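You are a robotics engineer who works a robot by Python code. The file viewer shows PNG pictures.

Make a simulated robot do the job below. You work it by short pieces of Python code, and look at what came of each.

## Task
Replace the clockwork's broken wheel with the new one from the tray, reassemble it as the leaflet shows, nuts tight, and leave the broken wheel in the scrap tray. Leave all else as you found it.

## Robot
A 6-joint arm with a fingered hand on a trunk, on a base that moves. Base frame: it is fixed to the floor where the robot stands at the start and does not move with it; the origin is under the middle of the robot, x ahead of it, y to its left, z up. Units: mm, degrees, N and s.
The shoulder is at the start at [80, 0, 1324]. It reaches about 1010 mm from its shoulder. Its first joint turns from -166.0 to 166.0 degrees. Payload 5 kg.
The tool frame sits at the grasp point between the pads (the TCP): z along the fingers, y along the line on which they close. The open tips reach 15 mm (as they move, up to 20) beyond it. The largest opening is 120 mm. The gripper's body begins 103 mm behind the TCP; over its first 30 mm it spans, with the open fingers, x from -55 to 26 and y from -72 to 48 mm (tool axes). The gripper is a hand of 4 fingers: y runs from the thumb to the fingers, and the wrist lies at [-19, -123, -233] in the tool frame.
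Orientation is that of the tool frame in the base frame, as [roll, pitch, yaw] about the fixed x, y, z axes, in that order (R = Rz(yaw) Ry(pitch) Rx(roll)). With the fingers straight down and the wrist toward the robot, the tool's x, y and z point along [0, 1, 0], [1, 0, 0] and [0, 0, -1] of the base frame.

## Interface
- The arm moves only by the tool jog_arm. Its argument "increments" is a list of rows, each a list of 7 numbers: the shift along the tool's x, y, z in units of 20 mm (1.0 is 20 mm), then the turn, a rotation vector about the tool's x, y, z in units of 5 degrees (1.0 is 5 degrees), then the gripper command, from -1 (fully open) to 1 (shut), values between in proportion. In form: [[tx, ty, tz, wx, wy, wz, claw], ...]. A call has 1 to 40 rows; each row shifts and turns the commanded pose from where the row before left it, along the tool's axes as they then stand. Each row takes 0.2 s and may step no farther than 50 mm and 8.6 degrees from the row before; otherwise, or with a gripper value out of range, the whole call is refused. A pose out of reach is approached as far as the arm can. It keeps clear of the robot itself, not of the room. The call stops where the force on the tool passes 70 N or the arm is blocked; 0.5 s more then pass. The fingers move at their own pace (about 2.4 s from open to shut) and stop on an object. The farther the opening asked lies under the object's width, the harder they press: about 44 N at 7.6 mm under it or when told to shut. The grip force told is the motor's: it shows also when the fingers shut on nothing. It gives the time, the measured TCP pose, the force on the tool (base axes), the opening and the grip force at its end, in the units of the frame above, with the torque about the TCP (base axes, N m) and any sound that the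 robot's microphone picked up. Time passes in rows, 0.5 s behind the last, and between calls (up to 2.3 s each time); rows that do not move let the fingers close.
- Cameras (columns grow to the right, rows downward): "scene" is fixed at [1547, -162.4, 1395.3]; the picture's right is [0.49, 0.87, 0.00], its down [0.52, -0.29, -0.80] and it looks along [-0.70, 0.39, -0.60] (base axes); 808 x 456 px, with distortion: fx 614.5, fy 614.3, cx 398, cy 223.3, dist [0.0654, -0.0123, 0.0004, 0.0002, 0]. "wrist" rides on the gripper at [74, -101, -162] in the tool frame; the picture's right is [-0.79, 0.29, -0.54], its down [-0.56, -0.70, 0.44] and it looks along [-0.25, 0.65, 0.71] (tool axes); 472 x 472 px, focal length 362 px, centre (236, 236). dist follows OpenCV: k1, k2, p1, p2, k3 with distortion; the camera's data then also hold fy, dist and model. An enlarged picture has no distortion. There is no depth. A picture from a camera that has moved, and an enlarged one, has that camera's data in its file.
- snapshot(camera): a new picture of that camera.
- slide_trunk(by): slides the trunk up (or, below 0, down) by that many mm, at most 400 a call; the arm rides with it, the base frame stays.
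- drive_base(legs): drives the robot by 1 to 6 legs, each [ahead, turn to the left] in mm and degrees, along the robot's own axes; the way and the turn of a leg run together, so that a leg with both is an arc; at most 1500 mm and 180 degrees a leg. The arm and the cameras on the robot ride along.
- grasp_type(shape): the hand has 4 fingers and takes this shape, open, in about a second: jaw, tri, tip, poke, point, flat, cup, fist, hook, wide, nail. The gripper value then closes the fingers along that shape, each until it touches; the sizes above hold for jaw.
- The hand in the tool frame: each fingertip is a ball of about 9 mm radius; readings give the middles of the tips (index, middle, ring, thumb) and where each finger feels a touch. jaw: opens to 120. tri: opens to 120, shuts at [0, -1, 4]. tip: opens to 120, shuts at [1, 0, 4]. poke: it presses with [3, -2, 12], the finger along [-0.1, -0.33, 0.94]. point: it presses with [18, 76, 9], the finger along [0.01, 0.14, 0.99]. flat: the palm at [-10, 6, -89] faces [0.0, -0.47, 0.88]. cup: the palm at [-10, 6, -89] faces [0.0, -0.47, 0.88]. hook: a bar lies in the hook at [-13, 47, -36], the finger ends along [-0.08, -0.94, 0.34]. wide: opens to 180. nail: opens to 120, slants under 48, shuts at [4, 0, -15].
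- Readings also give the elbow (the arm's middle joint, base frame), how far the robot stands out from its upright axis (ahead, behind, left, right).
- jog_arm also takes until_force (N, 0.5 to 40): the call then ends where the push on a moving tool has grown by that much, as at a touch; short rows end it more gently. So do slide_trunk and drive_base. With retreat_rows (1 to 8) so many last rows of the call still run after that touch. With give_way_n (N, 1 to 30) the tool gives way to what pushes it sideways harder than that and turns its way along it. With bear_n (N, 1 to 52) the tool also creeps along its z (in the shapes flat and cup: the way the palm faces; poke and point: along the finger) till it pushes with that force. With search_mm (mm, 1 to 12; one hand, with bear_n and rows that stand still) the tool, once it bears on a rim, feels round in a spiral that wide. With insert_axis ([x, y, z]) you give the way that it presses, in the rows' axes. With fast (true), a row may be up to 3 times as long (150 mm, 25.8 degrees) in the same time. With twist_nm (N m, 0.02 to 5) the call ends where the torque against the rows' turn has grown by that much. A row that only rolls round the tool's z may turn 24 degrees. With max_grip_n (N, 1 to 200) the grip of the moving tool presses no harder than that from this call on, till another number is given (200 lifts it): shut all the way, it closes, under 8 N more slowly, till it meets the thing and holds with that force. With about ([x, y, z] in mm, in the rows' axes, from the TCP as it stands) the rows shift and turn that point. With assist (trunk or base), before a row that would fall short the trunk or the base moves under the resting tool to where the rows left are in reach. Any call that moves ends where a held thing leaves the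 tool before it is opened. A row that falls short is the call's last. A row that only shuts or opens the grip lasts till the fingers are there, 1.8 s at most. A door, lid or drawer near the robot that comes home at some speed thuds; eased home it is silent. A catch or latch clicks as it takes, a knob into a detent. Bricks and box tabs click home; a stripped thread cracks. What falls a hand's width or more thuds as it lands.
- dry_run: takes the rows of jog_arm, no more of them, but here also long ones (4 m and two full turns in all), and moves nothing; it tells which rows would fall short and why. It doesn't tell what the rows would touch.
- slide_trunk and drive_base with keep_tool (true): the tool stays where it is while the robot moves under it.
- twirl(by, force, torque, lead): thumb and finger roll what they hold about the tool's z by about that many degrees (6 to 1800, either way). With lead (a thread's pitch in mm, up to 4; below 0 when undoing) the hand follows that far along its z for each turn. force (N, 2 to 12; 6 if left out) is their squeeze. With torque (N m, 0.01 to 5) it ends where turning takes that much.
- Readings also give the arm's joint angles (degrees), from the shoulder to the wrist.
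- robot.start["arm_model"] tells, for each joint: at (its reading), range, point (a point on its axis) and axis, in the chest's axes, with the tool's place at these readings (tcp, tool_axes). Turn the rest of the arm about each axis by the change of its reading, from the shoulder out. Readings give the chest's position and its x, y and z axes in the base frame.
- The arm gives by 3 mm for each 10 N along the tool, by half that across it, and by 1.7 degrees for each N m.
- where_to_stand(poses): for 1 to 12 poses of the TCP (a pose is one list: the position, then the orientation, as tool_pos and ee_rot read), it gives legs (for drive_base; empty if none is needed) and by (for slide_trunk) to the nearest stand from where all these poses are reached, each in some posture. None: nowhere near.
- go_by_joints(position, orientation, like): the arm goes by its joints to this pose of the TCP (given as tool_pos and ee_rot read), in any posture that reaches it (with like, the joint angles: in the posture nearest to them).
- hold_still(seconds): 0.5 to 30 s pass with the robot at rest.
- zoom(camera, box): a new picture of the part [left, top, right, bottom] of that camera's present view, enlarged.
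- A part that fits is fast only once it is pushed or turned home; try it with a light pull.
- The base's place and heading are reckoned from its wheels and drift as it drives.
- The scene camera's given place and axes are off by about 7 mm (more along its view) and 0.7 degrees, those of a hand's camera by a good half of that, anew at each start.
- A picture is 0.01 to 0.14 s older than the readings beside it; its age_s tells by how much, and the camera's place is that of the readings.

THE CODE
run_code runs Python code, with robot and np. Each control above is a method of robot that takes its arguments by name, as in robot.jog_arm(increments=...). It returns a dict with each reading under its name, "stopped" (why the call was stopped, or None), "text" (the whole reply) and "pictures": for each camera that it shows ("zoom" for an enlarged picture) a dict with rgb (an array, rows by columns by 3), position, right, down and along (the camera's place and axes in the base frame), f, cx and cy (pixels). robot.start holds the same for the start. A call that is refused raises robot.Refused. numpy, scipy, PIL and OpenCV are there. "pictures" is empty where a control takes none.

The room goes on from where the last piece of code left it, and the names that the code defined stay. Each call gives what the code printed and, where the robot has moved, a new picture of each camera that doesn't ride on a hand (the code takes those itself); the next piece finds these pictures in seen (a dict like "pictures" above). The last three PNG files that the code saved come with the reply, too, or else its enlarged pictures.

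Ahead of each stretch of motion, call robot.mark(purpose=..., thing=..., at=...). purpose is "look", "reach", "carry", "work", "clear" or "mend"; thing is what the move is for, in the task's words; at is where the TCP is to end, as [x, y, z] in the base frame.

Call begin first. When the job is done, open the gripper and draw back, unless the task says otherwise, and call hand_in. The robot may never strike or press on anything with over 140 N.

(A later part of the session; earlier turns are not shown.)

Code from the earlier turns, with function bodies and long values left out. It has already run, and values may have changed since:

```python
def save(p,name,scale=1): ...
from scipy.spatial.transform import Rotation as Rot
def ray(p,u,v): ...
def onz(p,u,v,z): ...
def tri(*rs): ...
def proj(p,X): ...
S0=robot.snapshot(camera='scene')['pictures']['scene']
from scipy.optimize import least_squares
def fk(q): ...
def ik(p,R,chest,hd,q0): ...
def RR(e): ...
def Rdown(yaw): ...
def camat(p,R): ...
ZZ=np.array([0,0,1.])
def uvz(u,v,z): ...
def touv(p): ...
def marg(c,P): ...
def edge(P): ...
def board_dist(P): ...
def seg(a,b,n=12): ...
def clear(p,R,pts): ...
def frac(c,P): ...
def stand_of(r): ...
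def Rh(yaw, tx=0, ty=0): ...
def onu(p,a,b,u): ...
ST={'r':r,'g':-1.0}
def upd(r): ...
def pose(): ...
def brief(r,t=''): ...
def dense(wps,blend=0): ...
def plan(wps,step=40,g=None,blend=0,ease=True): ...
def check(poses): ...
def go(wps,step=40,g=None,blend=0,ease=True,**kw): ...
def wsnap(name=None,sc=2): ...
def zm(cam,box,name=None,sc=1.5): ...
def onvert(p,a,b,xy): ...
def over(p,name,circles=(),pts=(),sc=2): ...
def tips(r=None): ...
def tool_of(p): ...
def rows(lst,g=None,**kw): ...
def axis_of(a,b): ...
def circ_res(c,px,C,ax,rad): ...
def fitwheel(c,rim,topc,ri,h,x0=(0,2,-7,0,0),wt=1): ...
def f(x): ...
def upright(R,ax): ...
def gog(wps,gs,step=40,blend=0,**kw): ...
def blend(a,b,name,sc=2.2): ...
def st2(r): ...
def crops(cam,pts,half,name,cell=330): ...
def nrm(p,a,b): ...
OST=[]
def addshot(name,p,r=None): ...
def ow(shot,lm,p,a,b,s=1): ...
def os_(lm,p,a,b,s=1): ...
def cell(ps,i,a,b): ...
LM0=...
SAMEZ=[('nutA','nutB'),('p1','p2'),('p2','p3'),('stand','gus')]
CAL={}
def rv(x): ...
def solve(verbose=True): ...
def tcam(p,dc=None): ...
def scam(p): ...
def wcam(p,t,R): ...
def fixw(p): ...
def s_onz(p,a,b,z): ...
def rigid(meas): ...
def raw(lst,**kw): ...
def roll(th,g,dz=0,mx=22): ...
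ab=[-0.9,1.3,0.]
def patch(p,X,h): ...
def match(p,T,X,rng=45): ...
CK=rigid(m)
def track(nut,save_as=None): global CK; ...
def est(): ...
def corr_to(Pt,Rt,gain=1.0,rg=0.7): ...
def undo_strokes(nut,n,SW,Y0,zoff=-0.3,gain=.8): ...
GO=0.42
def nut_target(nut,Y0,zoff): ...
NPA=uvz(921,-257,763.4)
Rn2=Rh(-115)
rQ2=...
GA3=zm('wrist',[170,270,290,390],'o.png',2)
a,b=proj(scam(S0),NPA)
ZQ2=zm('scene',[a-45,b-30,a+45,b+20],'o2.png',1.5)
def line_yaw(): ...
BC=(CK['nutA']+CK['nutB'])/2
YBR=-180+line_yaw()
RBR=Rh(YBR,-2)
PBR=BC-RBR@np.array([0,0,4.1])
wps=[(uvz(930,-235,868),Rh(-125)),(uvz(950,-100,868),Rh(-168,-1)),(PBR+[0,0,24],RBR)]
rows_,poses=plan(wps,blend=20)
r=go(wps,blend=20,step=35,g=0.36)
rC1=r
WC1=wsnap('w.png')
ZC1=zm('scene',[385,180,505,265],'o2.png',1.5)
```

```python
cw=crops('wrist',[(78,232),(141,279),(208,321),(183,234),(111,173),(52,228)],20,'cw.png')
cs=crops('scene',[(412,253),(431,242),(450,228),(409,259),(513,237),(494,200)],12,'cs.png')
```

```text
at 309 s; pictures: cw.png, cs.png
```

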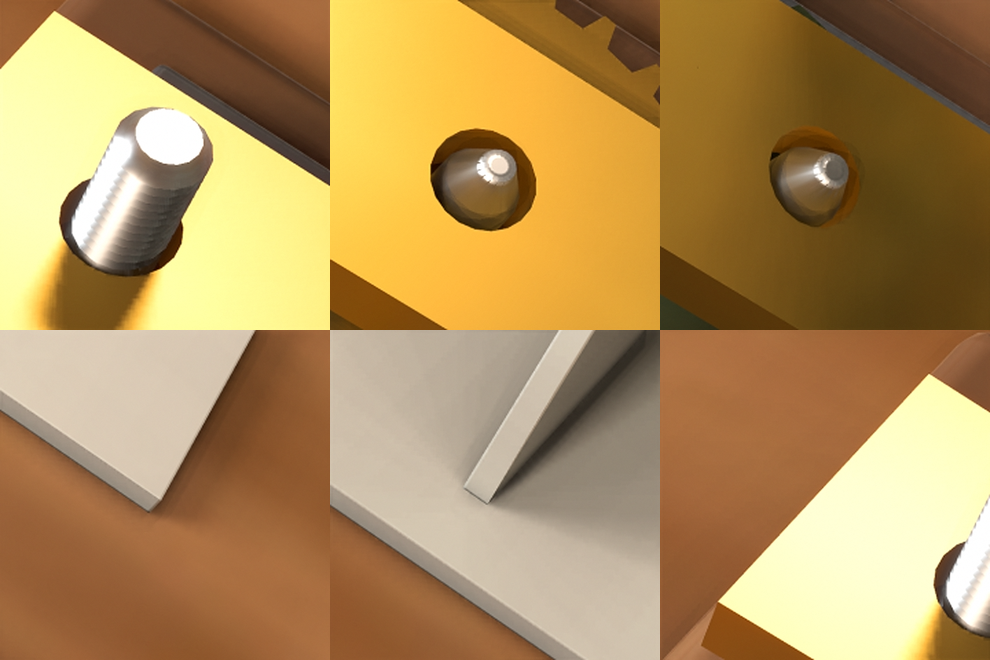

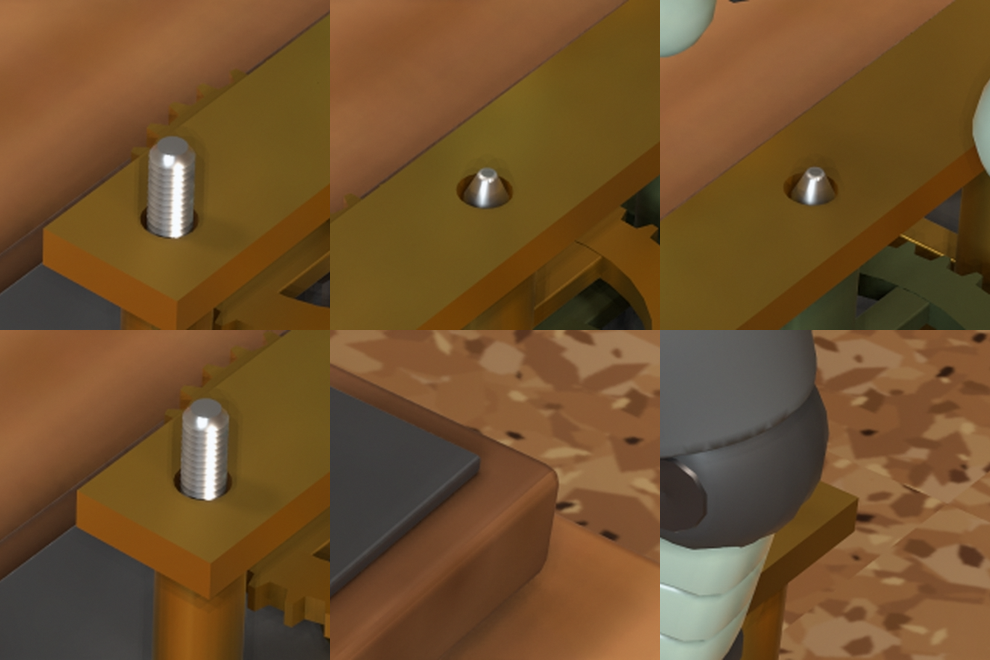

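```python
addshot('C1',WC1,rC1)
LM0.update(studA=uvz(955,-152,838),p1c=CK['p1'].copy(),p2c=CK['p2'].copy(),bA1=uvz(944,-163,827),bA2=uvz(967,-163,827))
for n,i,a,j,b in [('studA',0,(168,136),0,(172,145)),('p1c',1,(498,164),1,(487,173)),('p2c',2,(832,168),2,(815,172)),('bA1',5,(929,374),3,(78,489)),('bA2',5,(719,601),3,(211,561))]:
    ow('C1',n,*cell(cw,i,*a));os_(n,*cell(cs,j,*b))
ow('C1','stand',*cell(cw,3,161,501));ow('C1','gus',*cell(cw,4,490,503))
SAMEZ+=[('p1c','p1'),('p2c','p2'),('bA1','bA2')]
OST.append(('C1',np.array([11.2,28,4.8]),nrm(ZC1,524/1.5,263/1.5),0.0008));OST.append(('C1',np.array([0.2,-28.4,3.2]),nrm(ZC1,803/1.5,364/1.5),0.0008))
solve();lm=CAL['lm'];L0={k:v.copy() for k,v in lm.items()}
bot=onvert(scam(cs[3]),*cell(cs,3,210,599)[1:],lm['bA2']);BT=lm['bA2'][2];print('top',BT,'thick',BT-bot[2],'width',np.linalg.norm(lm['bA1']-lm['bA2']))
bB2=s_onz(*cell(cs,5,858,500),BT);print('B corner',touv(bB2),'len',np.linalg.norm(bB2-lm['bA2']))
BC=(lm['bA1']+bB2)/2;BC[2]=(BT+bot[2])/2;dd=touv(bB2-lm['bA2']);YBR=-180+np.degrees(np.arctan2(dd[1],dd[0]))-90;print(touv(BC),YBR)
t,R=CAL['sh']['C1'];print(R.T@(BC-t),np.degrees(Rot.from_matrix(R.T@Rh(YBR,-2)).as_rotvec()))
```

```text
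cost 21.8 wrist [ 4.8  1.5 -1.3] [0.14, -0.27, -0.2] scene [-15.4 -24.2   3.5] [0.01, 0.99, -0.61]
resW []
resS 0.9 tips [-0.7 -0.5 -0.8  0.4 -1.   0.3 -1.1  0.6 -0.1 -0.6 -1.5 -0.4  0.2 -0.8
 -0.2  0.1 -0.  -0.6 -0.6 -0.4  0.7 -1.6  0.3  0.2  0.3  0.5  0.6  1.1
 -0.9 -0.9]
nutA [ 954.6 -156.   840.6]; p1 [ 953.3 -114.1  829.4]; p2 [951.9 -67.  829.4]; p3 [950.4 -16.  829.5]; nutB [948.8  40.  840.7]; newhub [774.5  -0.7 793.1]; stand [848.2 -88.1 752.2]; plate [994.2  53.1 775.4]; gus [ 837.2 -170.6  752.2]; h10 [766.8  73.1 865. ]; h27 [773.8  -1.1 793.3]; nutB2 [961.4  40.1 840.7]; parkB [1011.7 -257.1  763.4]; nutA3 [ 955.  -151.9  840.6]; parkA [ 920.5 -258.7  763.4]; studA [ 955.2 -151.9  838.4]; p1c [ 955.5 -109.8  829.4]; p2c [955.8 -62.8 829.4]; bA1 [ 944.4 -163.9  826.6]; bA2 [ 966.2 -163.8  826.6]; 
top 826.5952088894904 thick 6.231362832421723 width 21.858146191545632
B corner [966.8  55.7 826.6] len 219.44519302936706
[955.6 -54.1 823.5] -180.1390283115407
[-0.1  0.8 27.6] [ 0.   0.  -0.2]
at 309 s; pictures: none, as the robot has not moved
```

```python
d=R.T@(BC-t)-np.array([0,0.2,4.0])
r=raw([(*(d*.45),0,0,-.2,.45),(*(d*.35),0,0,0,.45),(*(d*.2),0,0,0,.45),(0,0,0,0,0,0,.45)])
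r=raw([(0,0,0,0,0,0,1)],max_grip_n=16);rC2=r;print(r['fingertips'],r.get('touch'))
WC2=wsnap('w.png')
ZC2=zm('scene',[410,200,490,250],'o2.png',1.5)
```

```text
stop: None | uvz [955.2 -51.8 828.7] rot [178.0, 0.1, -70.3] F [-0.2, -0.5, 0.2] T [0.01, -0.01, -0.04] w 33.6 gf 0.0
 stop: None | uvz [955.1 -51.8 828.6] rot [178.0, 0.1, -70.3] F [0.1, -1.4, 0.4] T [-0.03, -0.01, -0.05] w 18.6 gf 16.0
[[11.5, 15.4, 4.4], [-11.6, 16.8, 3.5], [-33.2, -8.3, -71.3], [-0.2, -18.5, 2.8]] [[12.8, 9.8, 4.9], [-12.6, 9.5, 5.2], None, [-0.2, -12.4, 2.3]]
at 312 s; pictures: scene, w.png, o2.png
```

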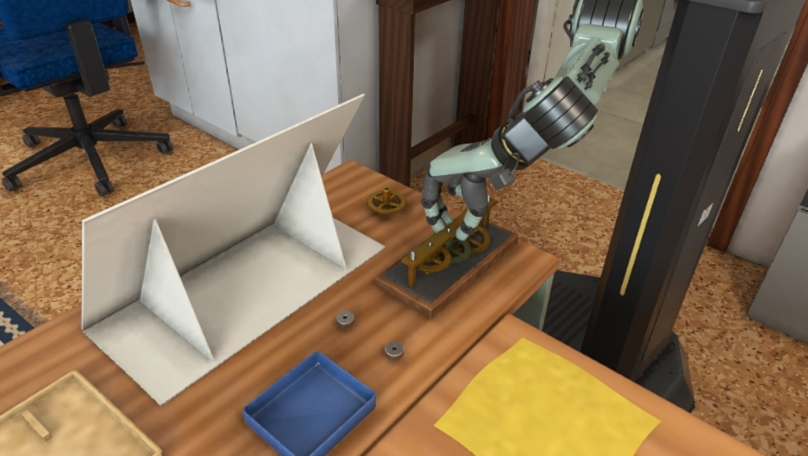

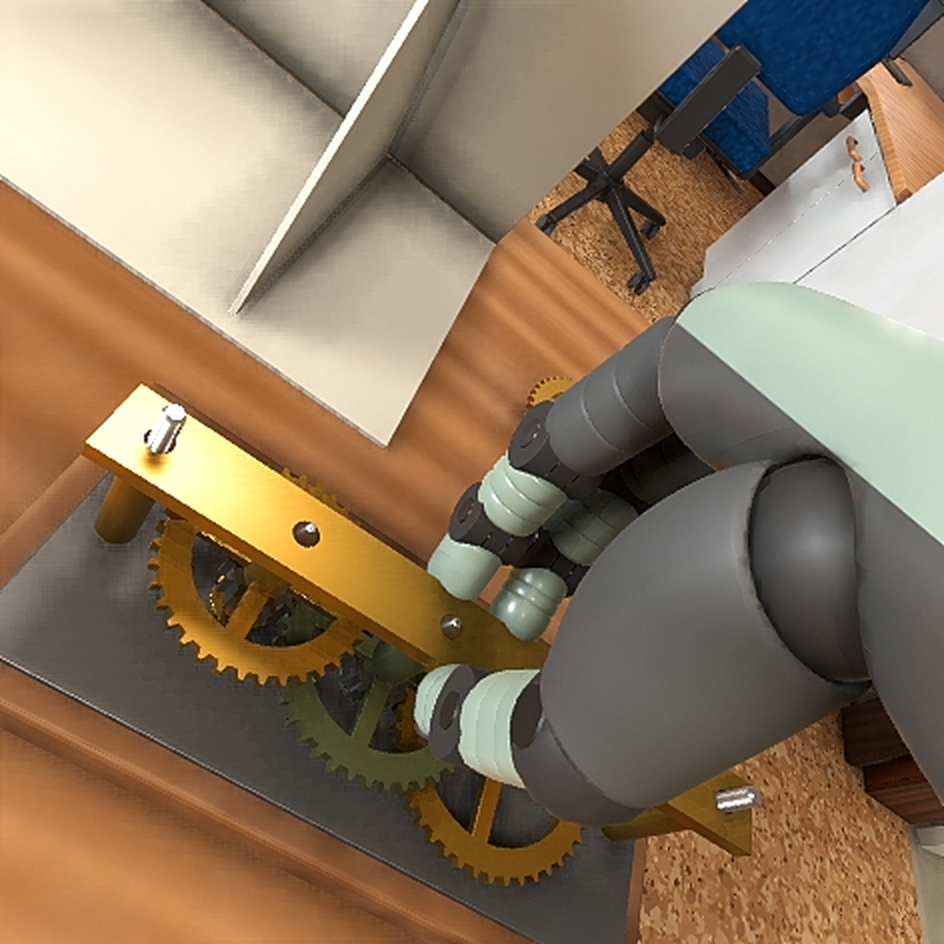

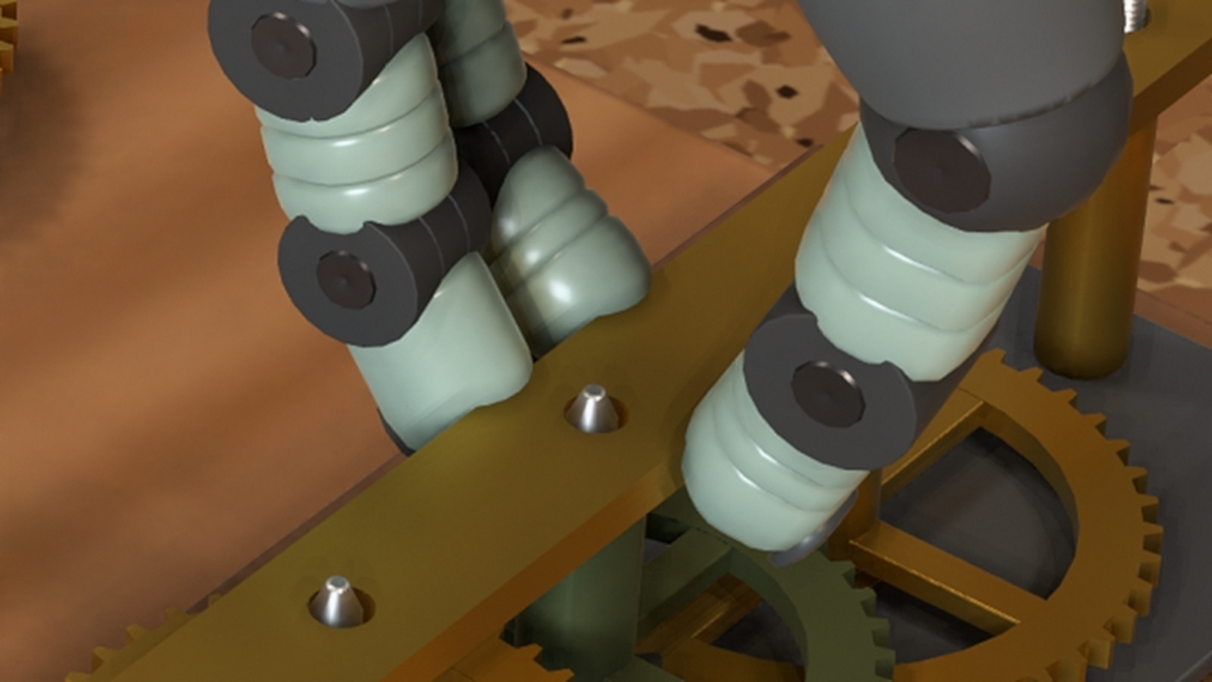

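```python
lm=CAL['lm'];PQ=(lm['parkA']+lm['parkB'])/2+[0,0,3]
robot.mark(purpose='carry',thing='bridge',at=list(PQ+[0,0,4]))
BR_GRIP=est()
up=pose()[1].T@np.array([0,0,1.])
r=rows([up*2]*3+[up*3]*4+[up*5]*2,until_force=7);rC3=r;print(r['fingertips'],r.get('touch'))
WC3=wsnap('w.png')
ZC3=zm('scene',[385,175,515,270],'o2.png',1.6)
```

```text
stop: None | uvz [954.7 -54.2 855.7] rot [178.0, 0.1, -70.3] F [-0.8, -0.2, -2.1] T [-0.01, -0.04, 0.01] w 18.0 gf 15.7
[[11.5, 15.4, 4.4], [-10.8, 15.9, 4.2], [-33.0, -5.8, -76.8], [0.0, -20.0, 3.1]] [[12.3, 9.0, 5.0], [-11.8, 9.5, 3.8], None, [-0.5, -12.0, 3.6]]
at 314 s; pictures: scene, w.png, o2.png
```

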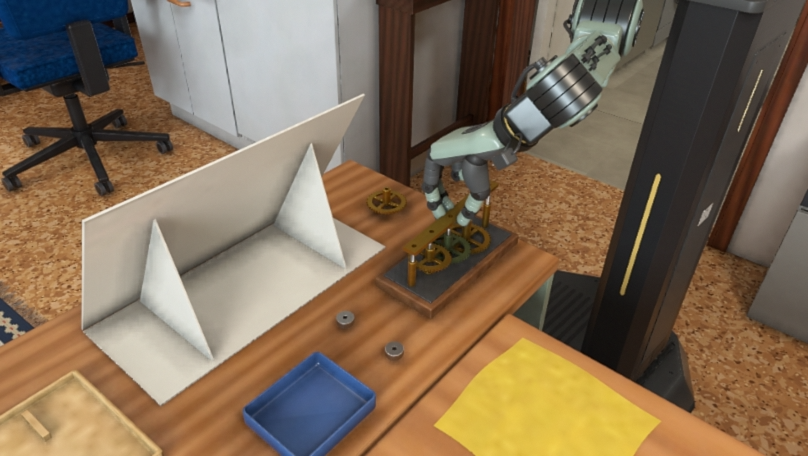

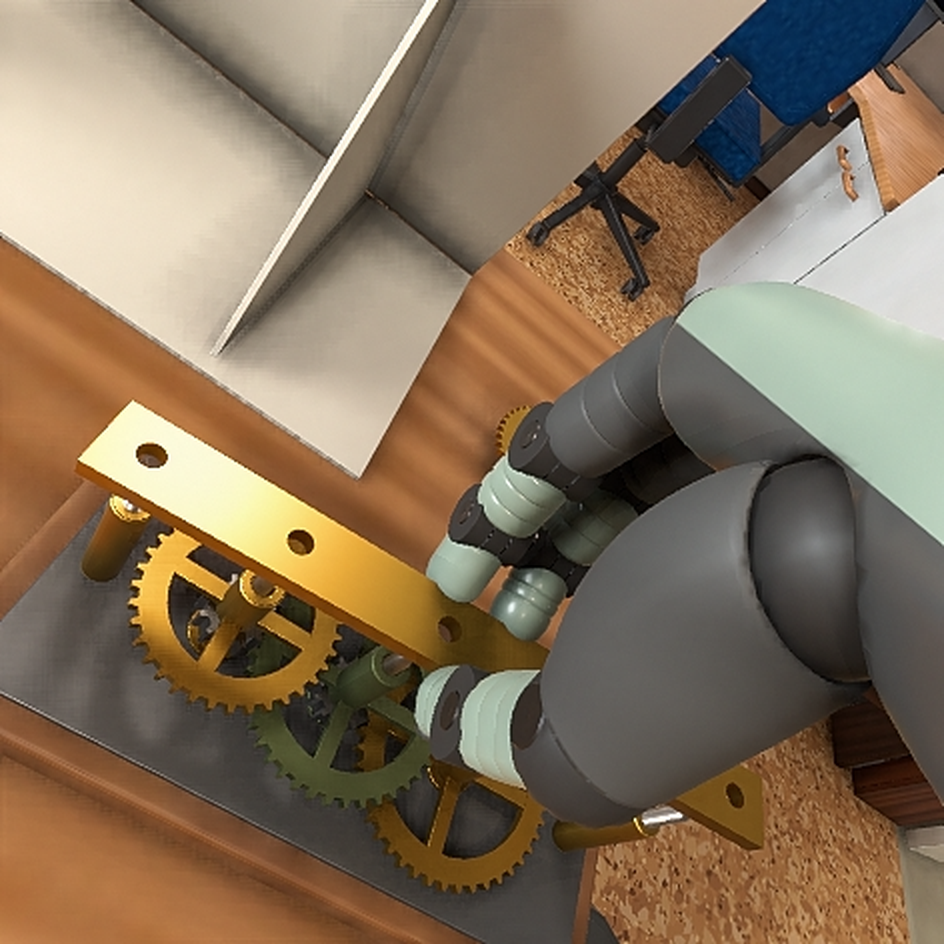

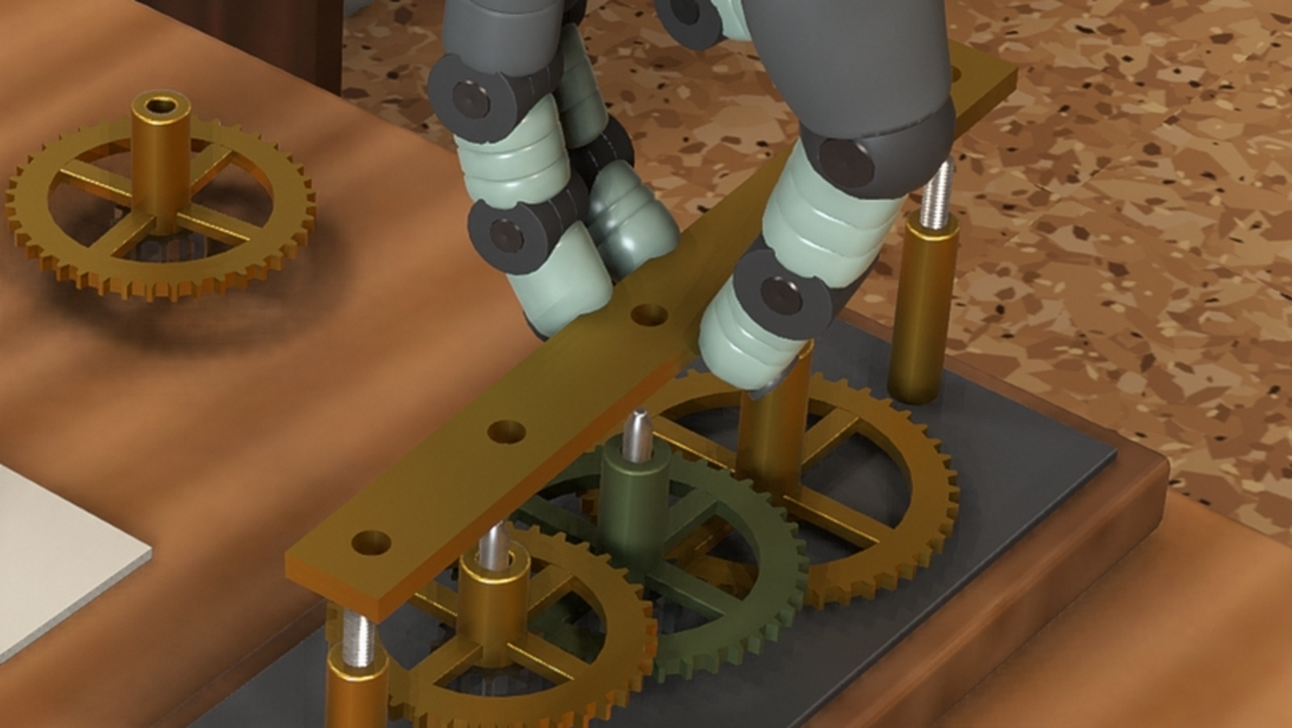

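```python
t,R=est();w=wcam(WC3,t,R)
A1,e1=tri(ray(w,132/2,401/2),ray(scam(ZC3),286/1.6,554/1.6));A2,e2=tri(ray(w,78/2,461/2),ray(scam(ZC3),379/1.6,600/1.6));B2,e3=tri(ray(w,762/2,844/2),ray(scam(ZC3),1017/1.6,68/1.6))
print(touv(A1),touv(A2),touv(B2),e1,e2,e3)
print([touv(onvert(scam(ZC3),a/1.6,b/1.6,X)) for (a,b),X in [((286,554),lm['bA1']),((379,600),lm['bA2']),((1017,68),bB2)]])
WC4=wsnap();blend(WC3,WC4,'o.png',2)
```

```text
[ 947.6 -165.2  849.9] [ 969.6 -164.7  850.3] [964.2  57.  857.4] [0.1, 0.1] [0.1, 0.1] [0.4, 0.4]
[array([ 945.7, -162.8,  847.4]), array([ 967.9, -162.6,  848.2]), array([965.6,  55.1, 859. ])]
at 314 s; pictures: o.png
```

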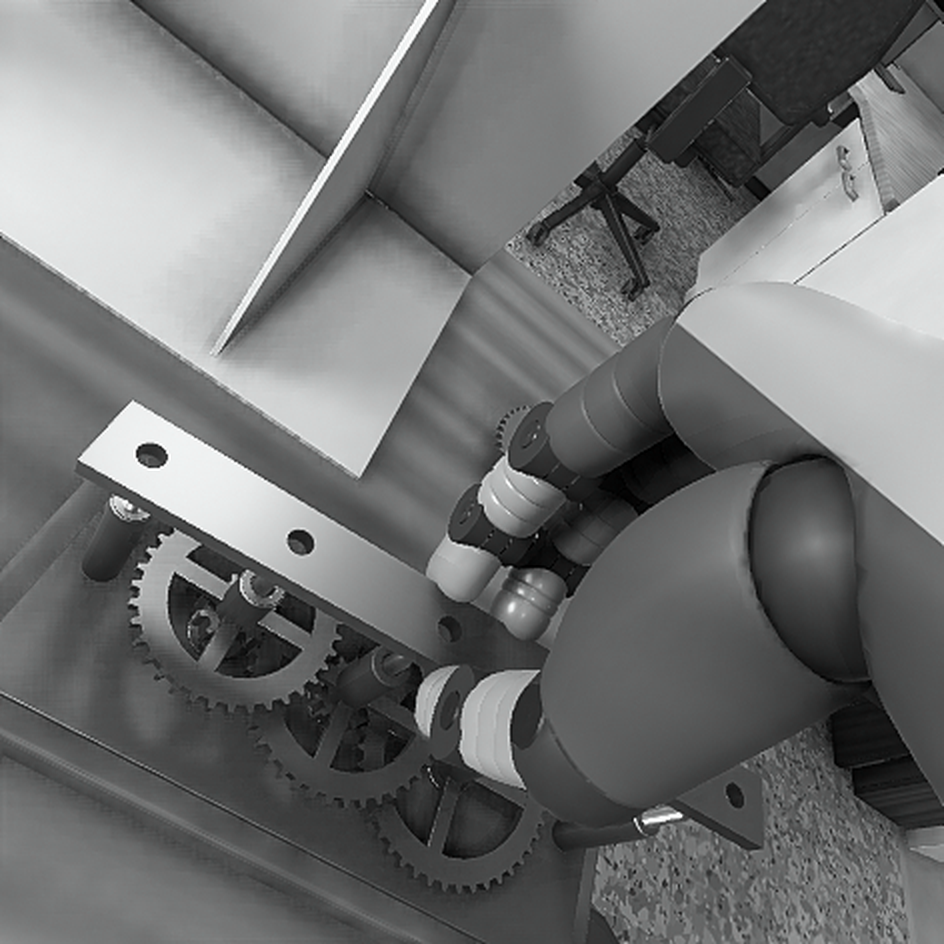

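```python
def frame(A1,A2,B2):
    ex=(A2-B2)/np.linalg.norm(A2-B2);ey=A1-A2;ey-=ex*(ey@ex);ey/=np.linalg.norm(ey);ez=np.cross(ex,ey)
    return (A1+B2)/2+ez*3.1,np.array([ex,ey,ez]).T   # x toward A end, z down
Cb,Rb_=frame(A1,A2,B2);Cbt=R.T@(Cb-t);Rbt=R.T@Rb_;print(Cbt,np.degrees(Rot.from_matrix(Rbt).as_rotvec()))
dq=touv(lm['parkB']-lm['parkA']);yq=-90+np.degrees(np.arctan2(dq[1],dq[0]))
RQ=Rh(yq)@Rbt.T;PQt=PQ-RQ@Cbt;print(touv(PQt),yq)
p_,R_=pose()
wps=[(p_+uvz(0,-6,16),R_),(uvz(964,-225,870),Rh(-105,-2)),(PQt+[0,0,55],RQ),(PQt+[0,0,12],RQ)]
rows_,poses=plan(wps,blend=15,step=30);check(poses[::2]+[(PQt,RQ)])
r=go(wps,blend=15,step=30);rC4=r;print(r['fingertips'],r.get('touch'))
WC5=wsnap('w.png')
ZC5=zm('scene',[290,270,460,390],'o2.png',1.6)
```

```text
[-1.2 -0.8  5.1] [ 3.  -1.8 -1.7]
[ 967.2 -258.5  771.6] -88.97013723454812
err,clear,elbow,wrist [(0, 90, 85, -109), (0, 82, 86, -99), (0, 80, 86, -89), (0, 79, 85, -79), (0, 78, 82, -70), (0, 79, 77, -62), (0, 79, 62, -48), (0, 77, 51, -40), (0, 77, 48, -37)]
 stop: None | uvz [ 965.1 -257.9  784.4] rot [177.0, -1.9, 19.2] F [0.3, 0.1, -2.1] T [-0.03, -0.02, 0.02] w 18.1 gf 15.5
[[10.4, 13.9, 5.2], [-10.6, 17.1, 3.4], [-33.0, -5.2, -76.8], [0.0, -20.0, 3.1]] [[11.1, 8.7, 4.0], [-10.5, 10.4, 3.7], None, [0.4, -12.5, 3.2]]
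at 318 s; pictures: scene, w.png, o2.png
```

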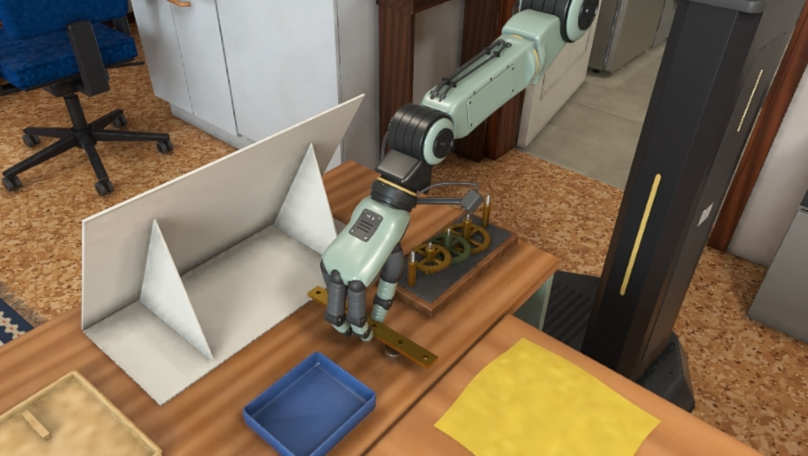

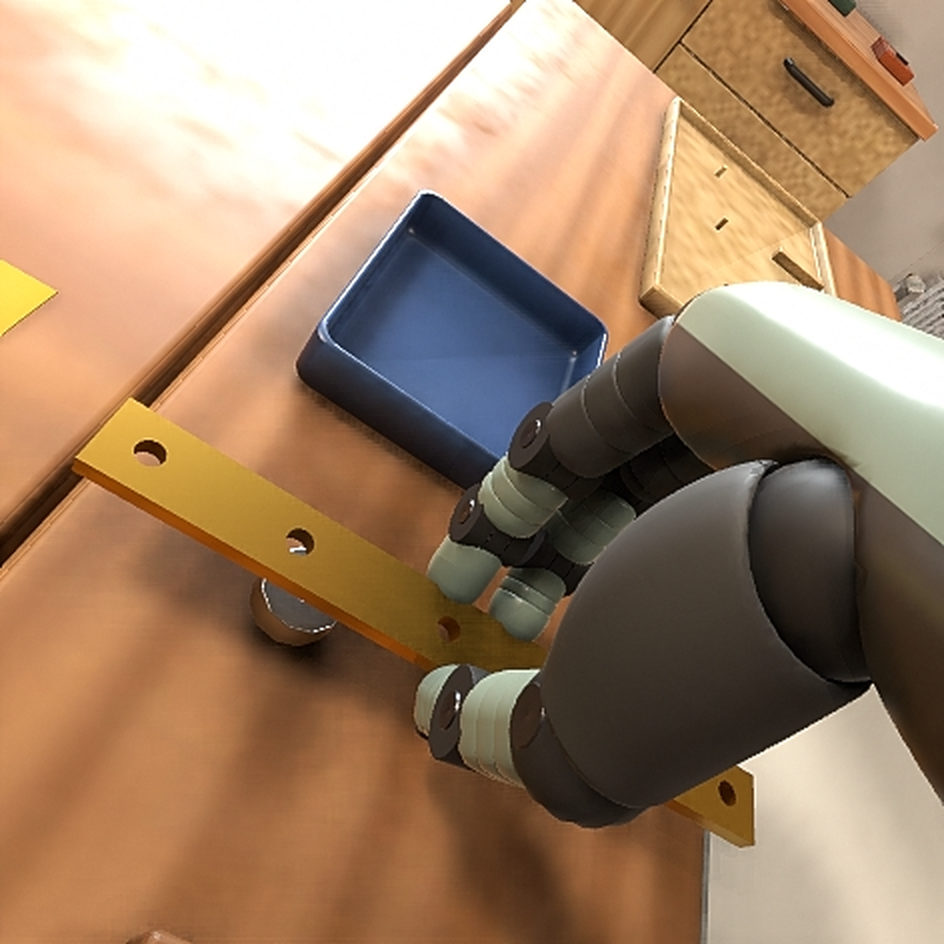

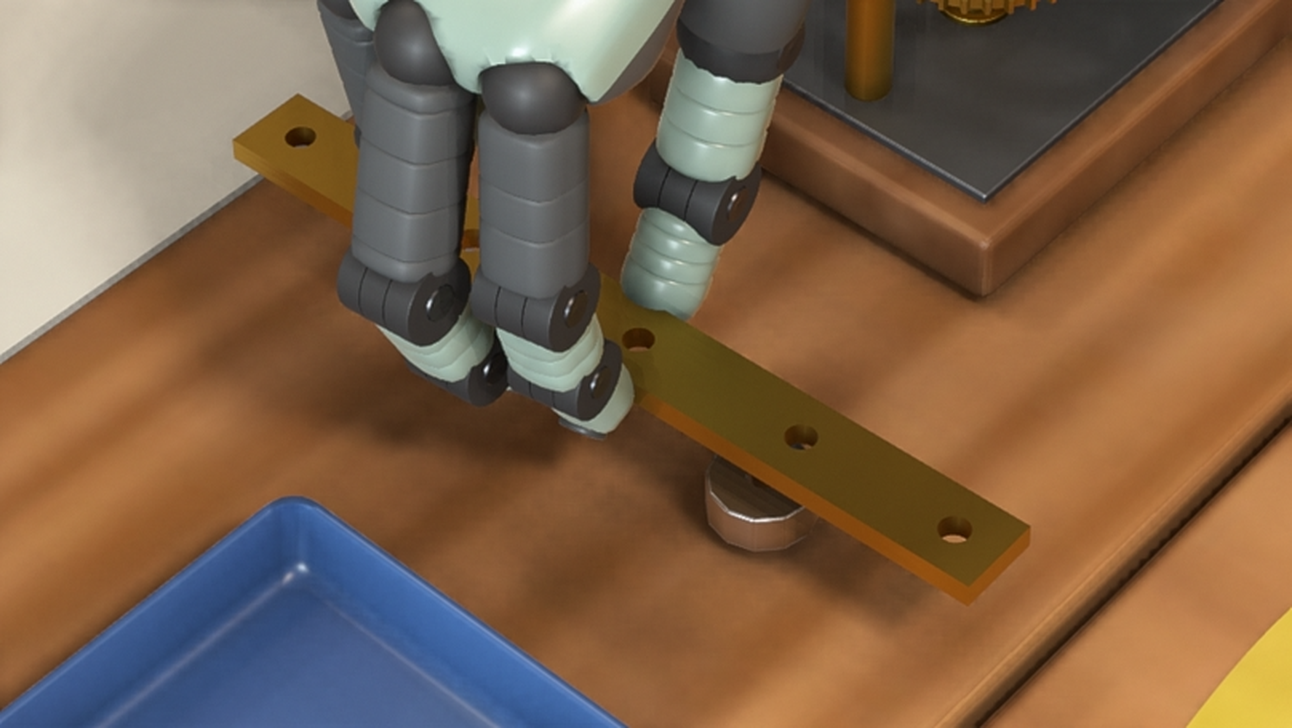

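```python
t,R=est();w=wcam(WC5,t,R);s=scam(ZC5)
A1,e1=tri(ray(w,130/2,397/2),ray(s,969/1.6,585/1.6));A2,e2=tri(ray(w,75/2,457/2),ray(s,1031/1.6,526/1.6));B2,e3=tri(ray(w,754/2,843/2),ray(s,298/1.6,94/1.6));B1,e4=tri(ray(w,753/2,776/2),ray(s,233/1.6,140/1.6))
print(touv(A1),touv(A2),touv(B2),touv(B1),e1,e2,e3,e4)
Cb,Rb_=frame(A1,A2,B2);print(touv(Cb-PQ),np.degrees(Rot.from_matrix(Rb_.T@Rh(yq)).as_rotvec()))
dw=PQ-Cb;dn=R.T@np.array([0,0,-1.]);lat=R.T@np.r_[dw[:2],0];rot=np.degrees(Rot.from_matrix(Rb_.T@Rh(yq)).as_rotvec())*.7
r=rows([np.r_[lat+dn*4,rot],dn*3]+[dn*1.5]*8,until_force=3.5);print(r['fingertips'],r.get('touch'))
ZC6=zm('scene',[290,270,460,390],'o2.png',1.6)
```

```text
[1076.2 -265.9  783.9] [1076.  -244.   783.4] [ 854.5 -248.5  778.4] [ 854.4 -270.1  778.3] [0.5, 0.5] [0.6, 0.6] [0.6, 0.6] [0.7, 0.7]
[-0.7  0.6 11.7] [ 1.5 -1.3  0.1]
 stop: stopped in row 9: the force on the tool changed by as much as was asked; the commanded pose now lies on the row's line, as far along as the tool got | uvz [ 966.5 -258.2  771.8] rot [178.1, -1.0, 19.2] F [0.1, -1.4, -1.8] T [-0.01, -0.01, -0.03] w 18.2 gf 15.7
[[10.4, 13.9, 5.2], [-10.6, 17.1, 3.4], [-33.0, -5.2, -76.8], [0.0, -20.0, 3.1]] [[10.3, 8.7, 4.0], [-11.1, 9.5, 3.4], None, [0.4, -12.8, 2.6]]
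at 320 s; pictures: scene, o2.png
```

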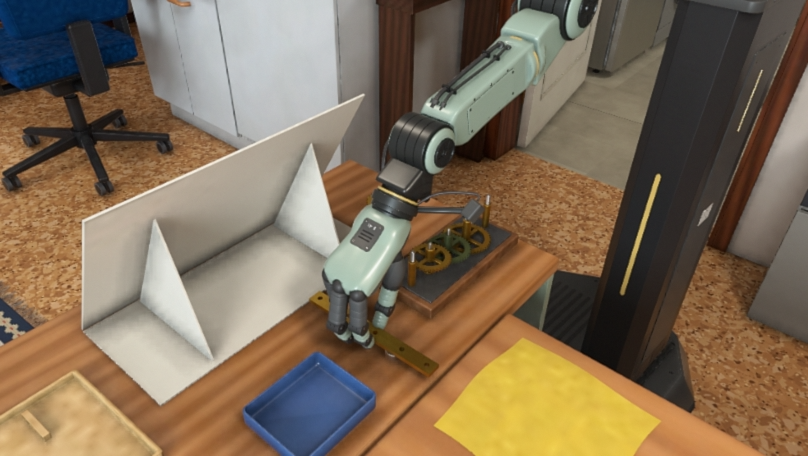

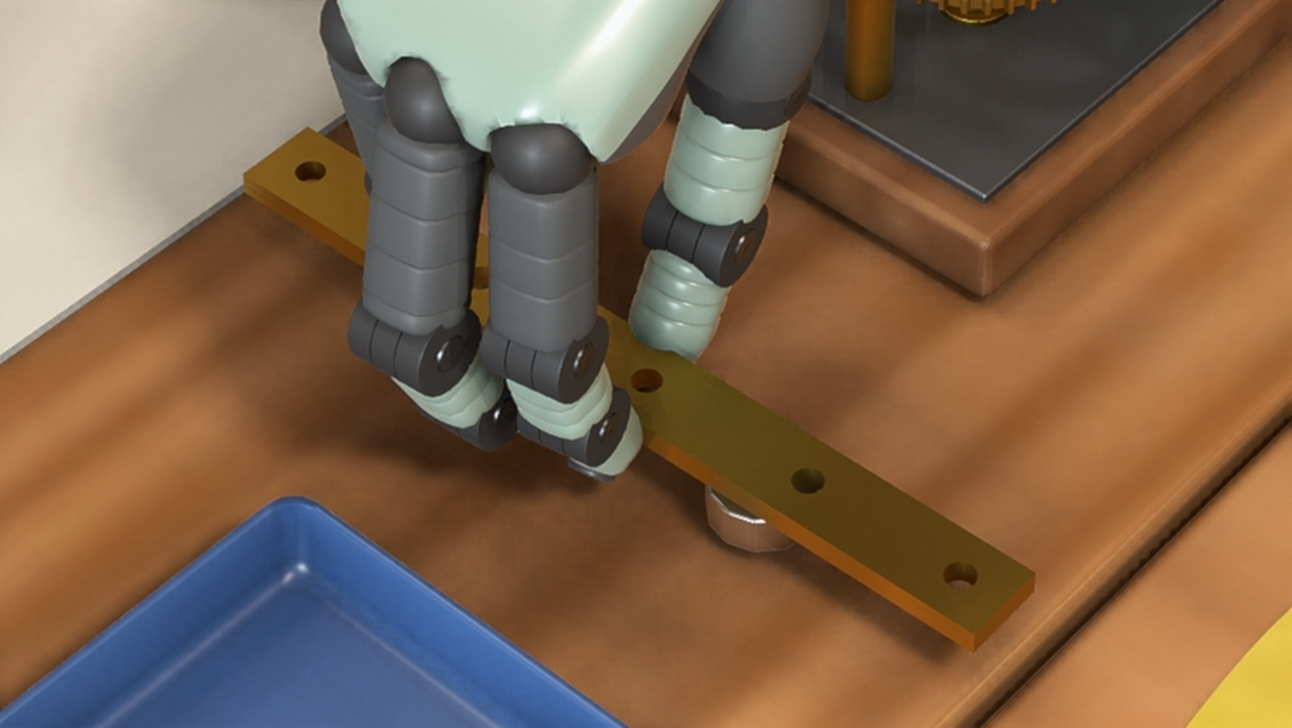

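```python
dn=pose()[1].T@np.array([0,0,-1.])
r=raw([(*(dn*.8),0,0,0,1),(0,0,0,0,0,0,1),(0,0,0,0,0,0,GO)]);BR_PARK=est()
robot.mark(purpose='reach',thing='small wheel',at=list(CK['p1']+[0,0,-10]))
p_,R_=pose()
r=go([(p_+[0,0,40],R_),(uvz(962,-215,872),Rh(-112))],blend=15,step=30)
ZC7=zm('scene',[290,270,460,390],'o2.png',1.6)
r=upd(robot.grasp_type(shape='tip'));ST['g']=-1
YW=-135;RW=Rh(YW);P1=lm['p1c'].copy();P1[2]=819.6
r=go([(P1+uvz(0,-25,50),Rh(-130)),(P1+[0,0,38],RW)],blend=10,step=22,g=0.55)
r=rows([(0,0,0)]*2);rD1=r;print(r['fingertips'])
WD1=zm('wrist',[130,250,300,420],'o.png',2.2)
ZD1=zm('scene',[390,205,480,280],'o3.png',1.6)
```

```text
stop: None | uvz [ 968.  -258.2  771.8] rot [178.1, -1.0, 19.3] F [-0.3, 0.6, -0.6] T [0.01, -0.02, 0.01] w 35.3 gf 0.0
 stop: None | uvz [ 962.1 -212.4  870. ] rot [179.7, -0.2, -2.2] F [-1.0, -1.3, -0.2] T [0.01, -0.01, 0.01] w 35.8 gf 0.1
 stop: None | uvz [ 956.3 -110.9  859.7] rot [-179.7, 0.1, -25.2] F [0.2, -0.8, -0.4] T [0.02, 0.02, 0.01] w 35.8 gf 3.8
 stop: None | uvz [ 956.3 -110.2  859.7] rot [-179.7, 0.1, -25.0] F [0.1, -0.2, 0.1] T [0.01, 0.01, -0.04] w 26.2 gf 0.1
[[1.5, 21.9, 4.8], [-10.6, -3.5, -55.4], [-33.0, -7.8, -65.0], [0.4, -23.0, 2.9]]
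at 327 s; pictures: scene, o2.png, o.png, o3.png
```

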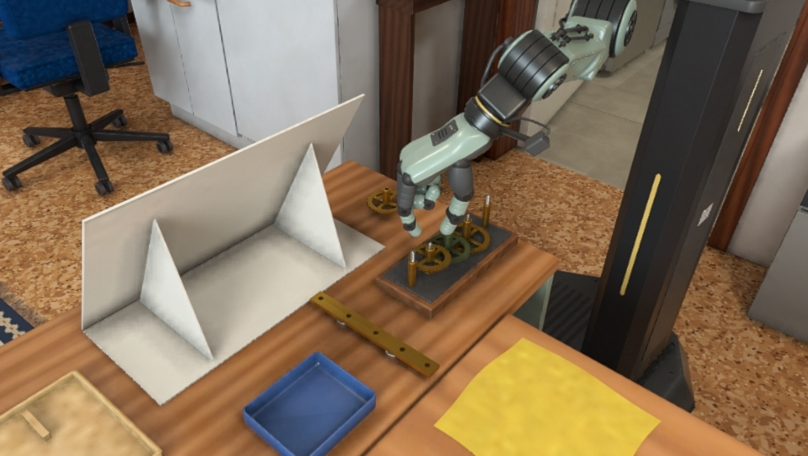

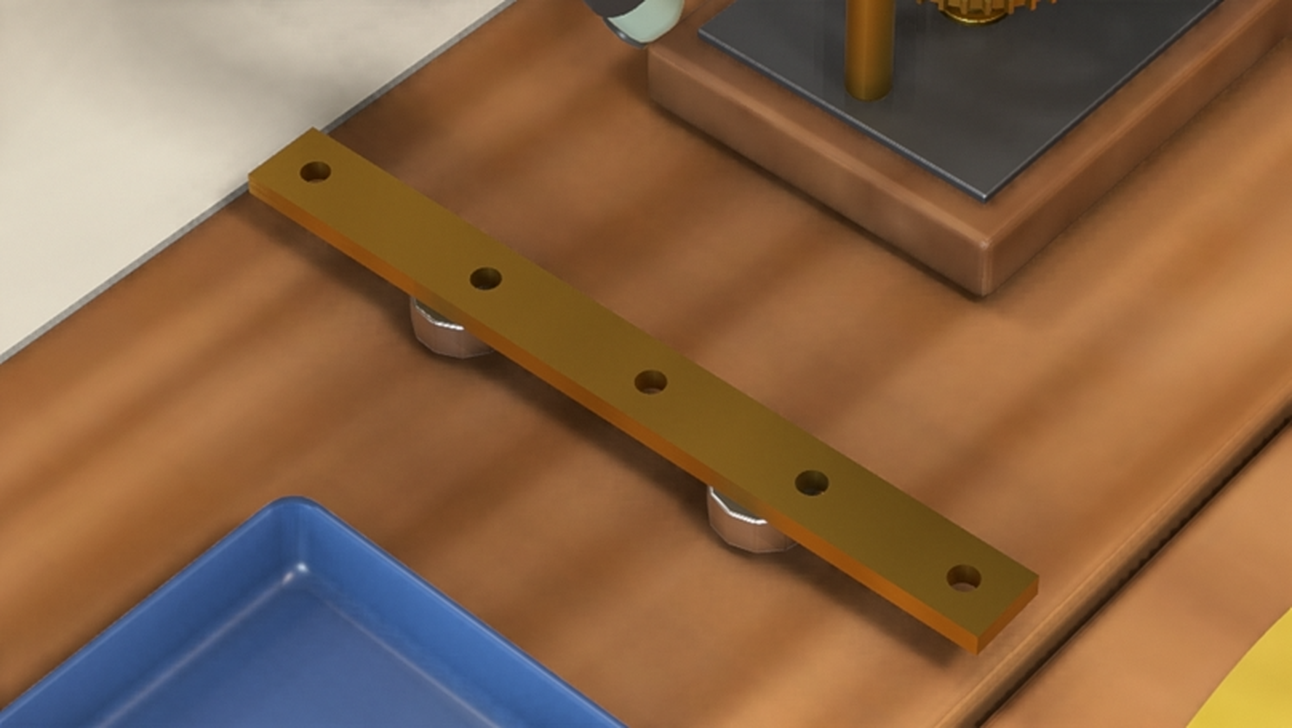

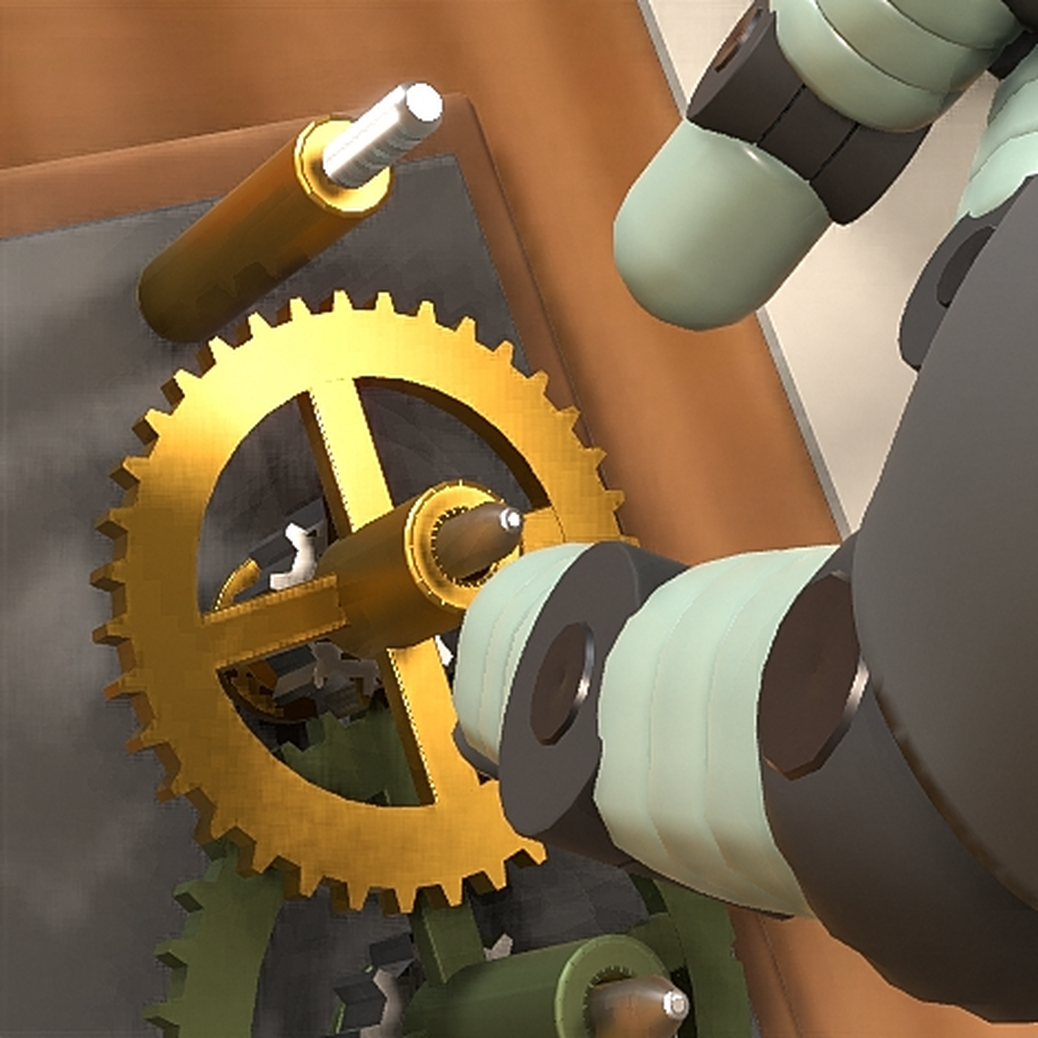

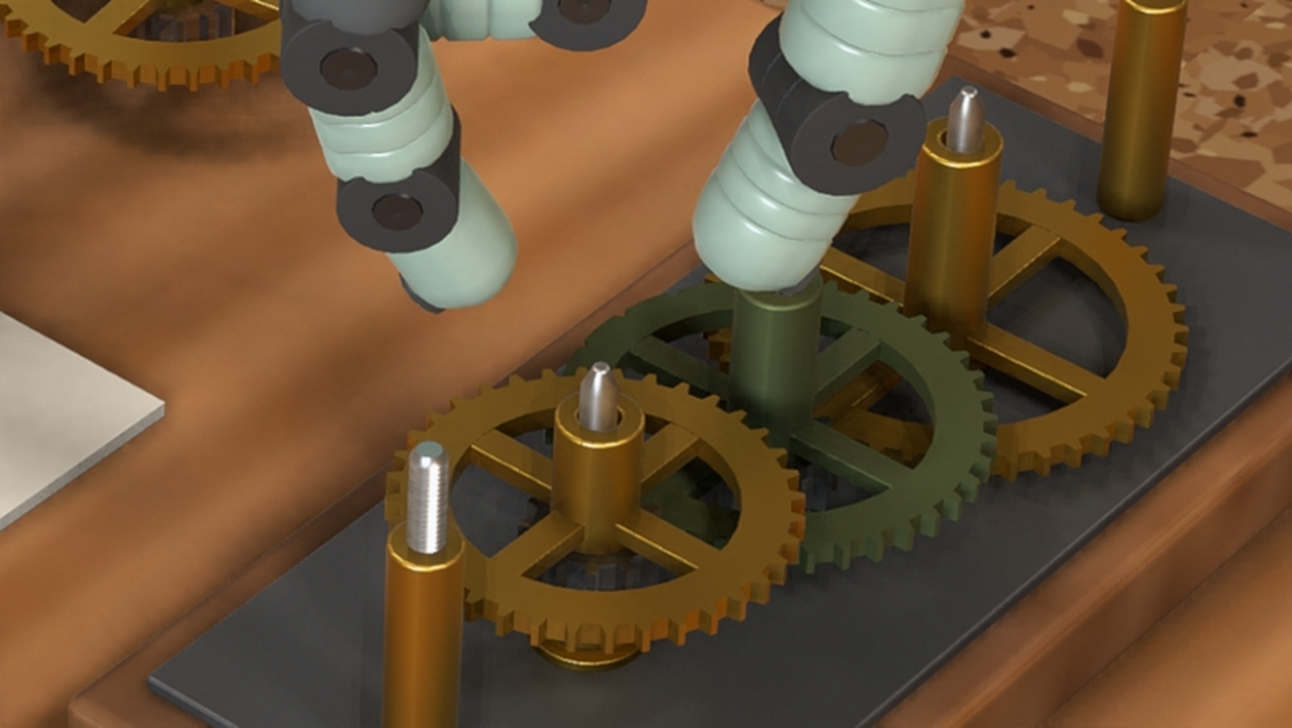

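```python
addshot('D1',WD1,rD1)
ow('D1','studA',WD1,424/2.2,102/2.2);ow('D1','p1c',WD1,513/2.2,519/2.2);ow('D1','p2c',WD1,677/2.2,1003/2.2)
LM0['sh']=P1.copy();ow('D1','sh',WD1,464/2.2,545/2.2,1.5);os_('sh',ZD1,599/1.6,417/1.6,1.5)
OST.append(('D1',np.array([0.8,22.2,4.8]),nrm(ZD1,463/1.6,254/1.6),0.0008));OST.append(('D1',np.array([0.3,-22.8,3.1]),nrm(ZD1,755/1.6,230/1.6),0.0008))
solve();lm=CAL['lm'];L0={k:v.copy() for k,v in lm.items()}
print('scene check',touv(s_onz(ZD1,600/1.6,367/1.6,829.4)),touv(s_onz(ZD1,428/1.6,449/1.6,838.4)),touv(s_onz(ZD1,969/1.6,91/1.6,829.4)))
t,R=CAL['sh']['D1'];w=wcam(WD1,t,R)
rimS=np.array([(309,388),(255,425),(215,480),(198,550),(199,614),(216,667),(245,722),(290,772),(350,802),(400,808),(436,803),(355,376),(410,381),(470,405),(520,450),(553,508)])/2.2
s=least_squares(lambda x:circ_res(w,rimS,np.r_[lm['sh'][:2],x[1]],ZZ,x[0]),[23,802]);print(s.x,s.fun);RIS=s.x[0];HS=lm['sh'][2]-s.x[1]
print('hub in tool',R.T@(lm['sh']-t),'pin',R.T@(lm['p1c']-t),HS)
```

```text
cost 23.7 wrist [ 4.5  1.5 -1. ] [0.22, -0.27, -0.21] scene [-15.3 -22.5   3.1] [0.02, 0.91, -0.6]
resW []
resS 0.9 tips [-0.9 -0.5 -0.9  0.4 -1.2  0.2 -1.3  0.7 -0.2 -0.6 -1.5 -0.3  0.3 -0.7
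 -0.1  0.2  0.1 -0.5 -0.6 -0.3  0.8 -1.5  0.2  0.3  0.3  0.6  0.5  1.2
 -0.9 -0.8 -0.5 -1.   0.3 -0.6]
nutA [ 954.6 -155.6  840.7]; p1 [ 953.3 -113.8  829.4]; p2 [951.8 -66.8 829.5]; p3 [950.3 -15.8 829.5]; nutB [948.6  40.1 840.7]; newhub [774.5  -0.7 793.2]; stand [848.2 -88.  752.4]; plate [993.9  53.2 775.4]; gus [ 837.2 -170.4  752.4]; h10 [766.7  73.2 865.1]; h27 [773.7  -1.1 793.4]; nutB2 [961.3  40.2 840.7]; parkB [1012. -257.  764.]; nutA3 [ 955.  -151.5  840.7]; parkA [ 920.8 -258.6  764. ]; studA [ 955.1 -151.4  838.4]; p1c [ 955.4 -109.5  829.4]; p2c [955.7 -62.5 829.5]; bA1 [ 944.4 -163.5  826.6]; bA2 [ 966.2 -163.4  826.6]; sh [ 955.6 -109.3  819.4]; 
scene check [ 955.4 -109.6  829.4] [ 955.  -151.5  838.4] [956.  -11.6 829.4]
[ 22.9 803.1] [-0.2 -0.3 -0.1 -0.2 -0.1 -0.3 -0.1  0.4  0.4  0.4  0.4 -0.2 -0.3  0.
  0.1 -0. ]
hub in tool [-1.3 -0.8 40.2] pin [-1.3 -0.6 30.1] 16.277305548065556
at 327 s; pictures: none, as the robot has not moved
```

```python
RWt=Rh(YW,-2.5)
def move_rel(t,R,Pt,Rt,parts=(1,),g=None,**kw):
    g=ST['g'] if g is None else g;lst=[];Rc=R.copy();w=Rot.from_matrix(R.T@Rt).as_rotvec()
    for i,k in enumerate(parts):
        k=np.array(k if hasattr(k,'__len__') else [k,k,k]);dw=(Pt-t)*k
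        ww=w if i==0 else np.zeros(3)
        lst.append((*(Rc.T@dw),*np.degrees(ww),g));Rc=Rc@rv(ww)
    return lst
Pt=lm['sh']-RWt@np.array([0.7,0.6,-0.2])
r=raw(move_rel(t,R,Pt,RWt,[(.7,.7,.3),(.3,.3,.35),(0,0,.22),(0,0,.13)]));rD2=r;print(r['fingertips'],r.get('touch'))
WD2=zm('wrist',[130,250,300,420],'o.png',2.2)
ZD2=zm('scene',[390,205,480,280],'o3.png',1.6)
```

```text
stop: None | uvz [ 956.  -107.   819.5] rot [177.7, -0.2, -25.1] F [0.0, -0.8, 2.4] T [0.05, -0.03, 0.02] w 26.4 gf 0.1
[[1.5, 21.9, 4.8], [-10.6, -3.5, -55.4], [-33.0, -7.8, -65.0], [0.4, -23.0, 2.9]] [None, None, None, [5.1, -26.6, 15.1]]
at 328 s; pictures: scene, o.png, o3.png
```

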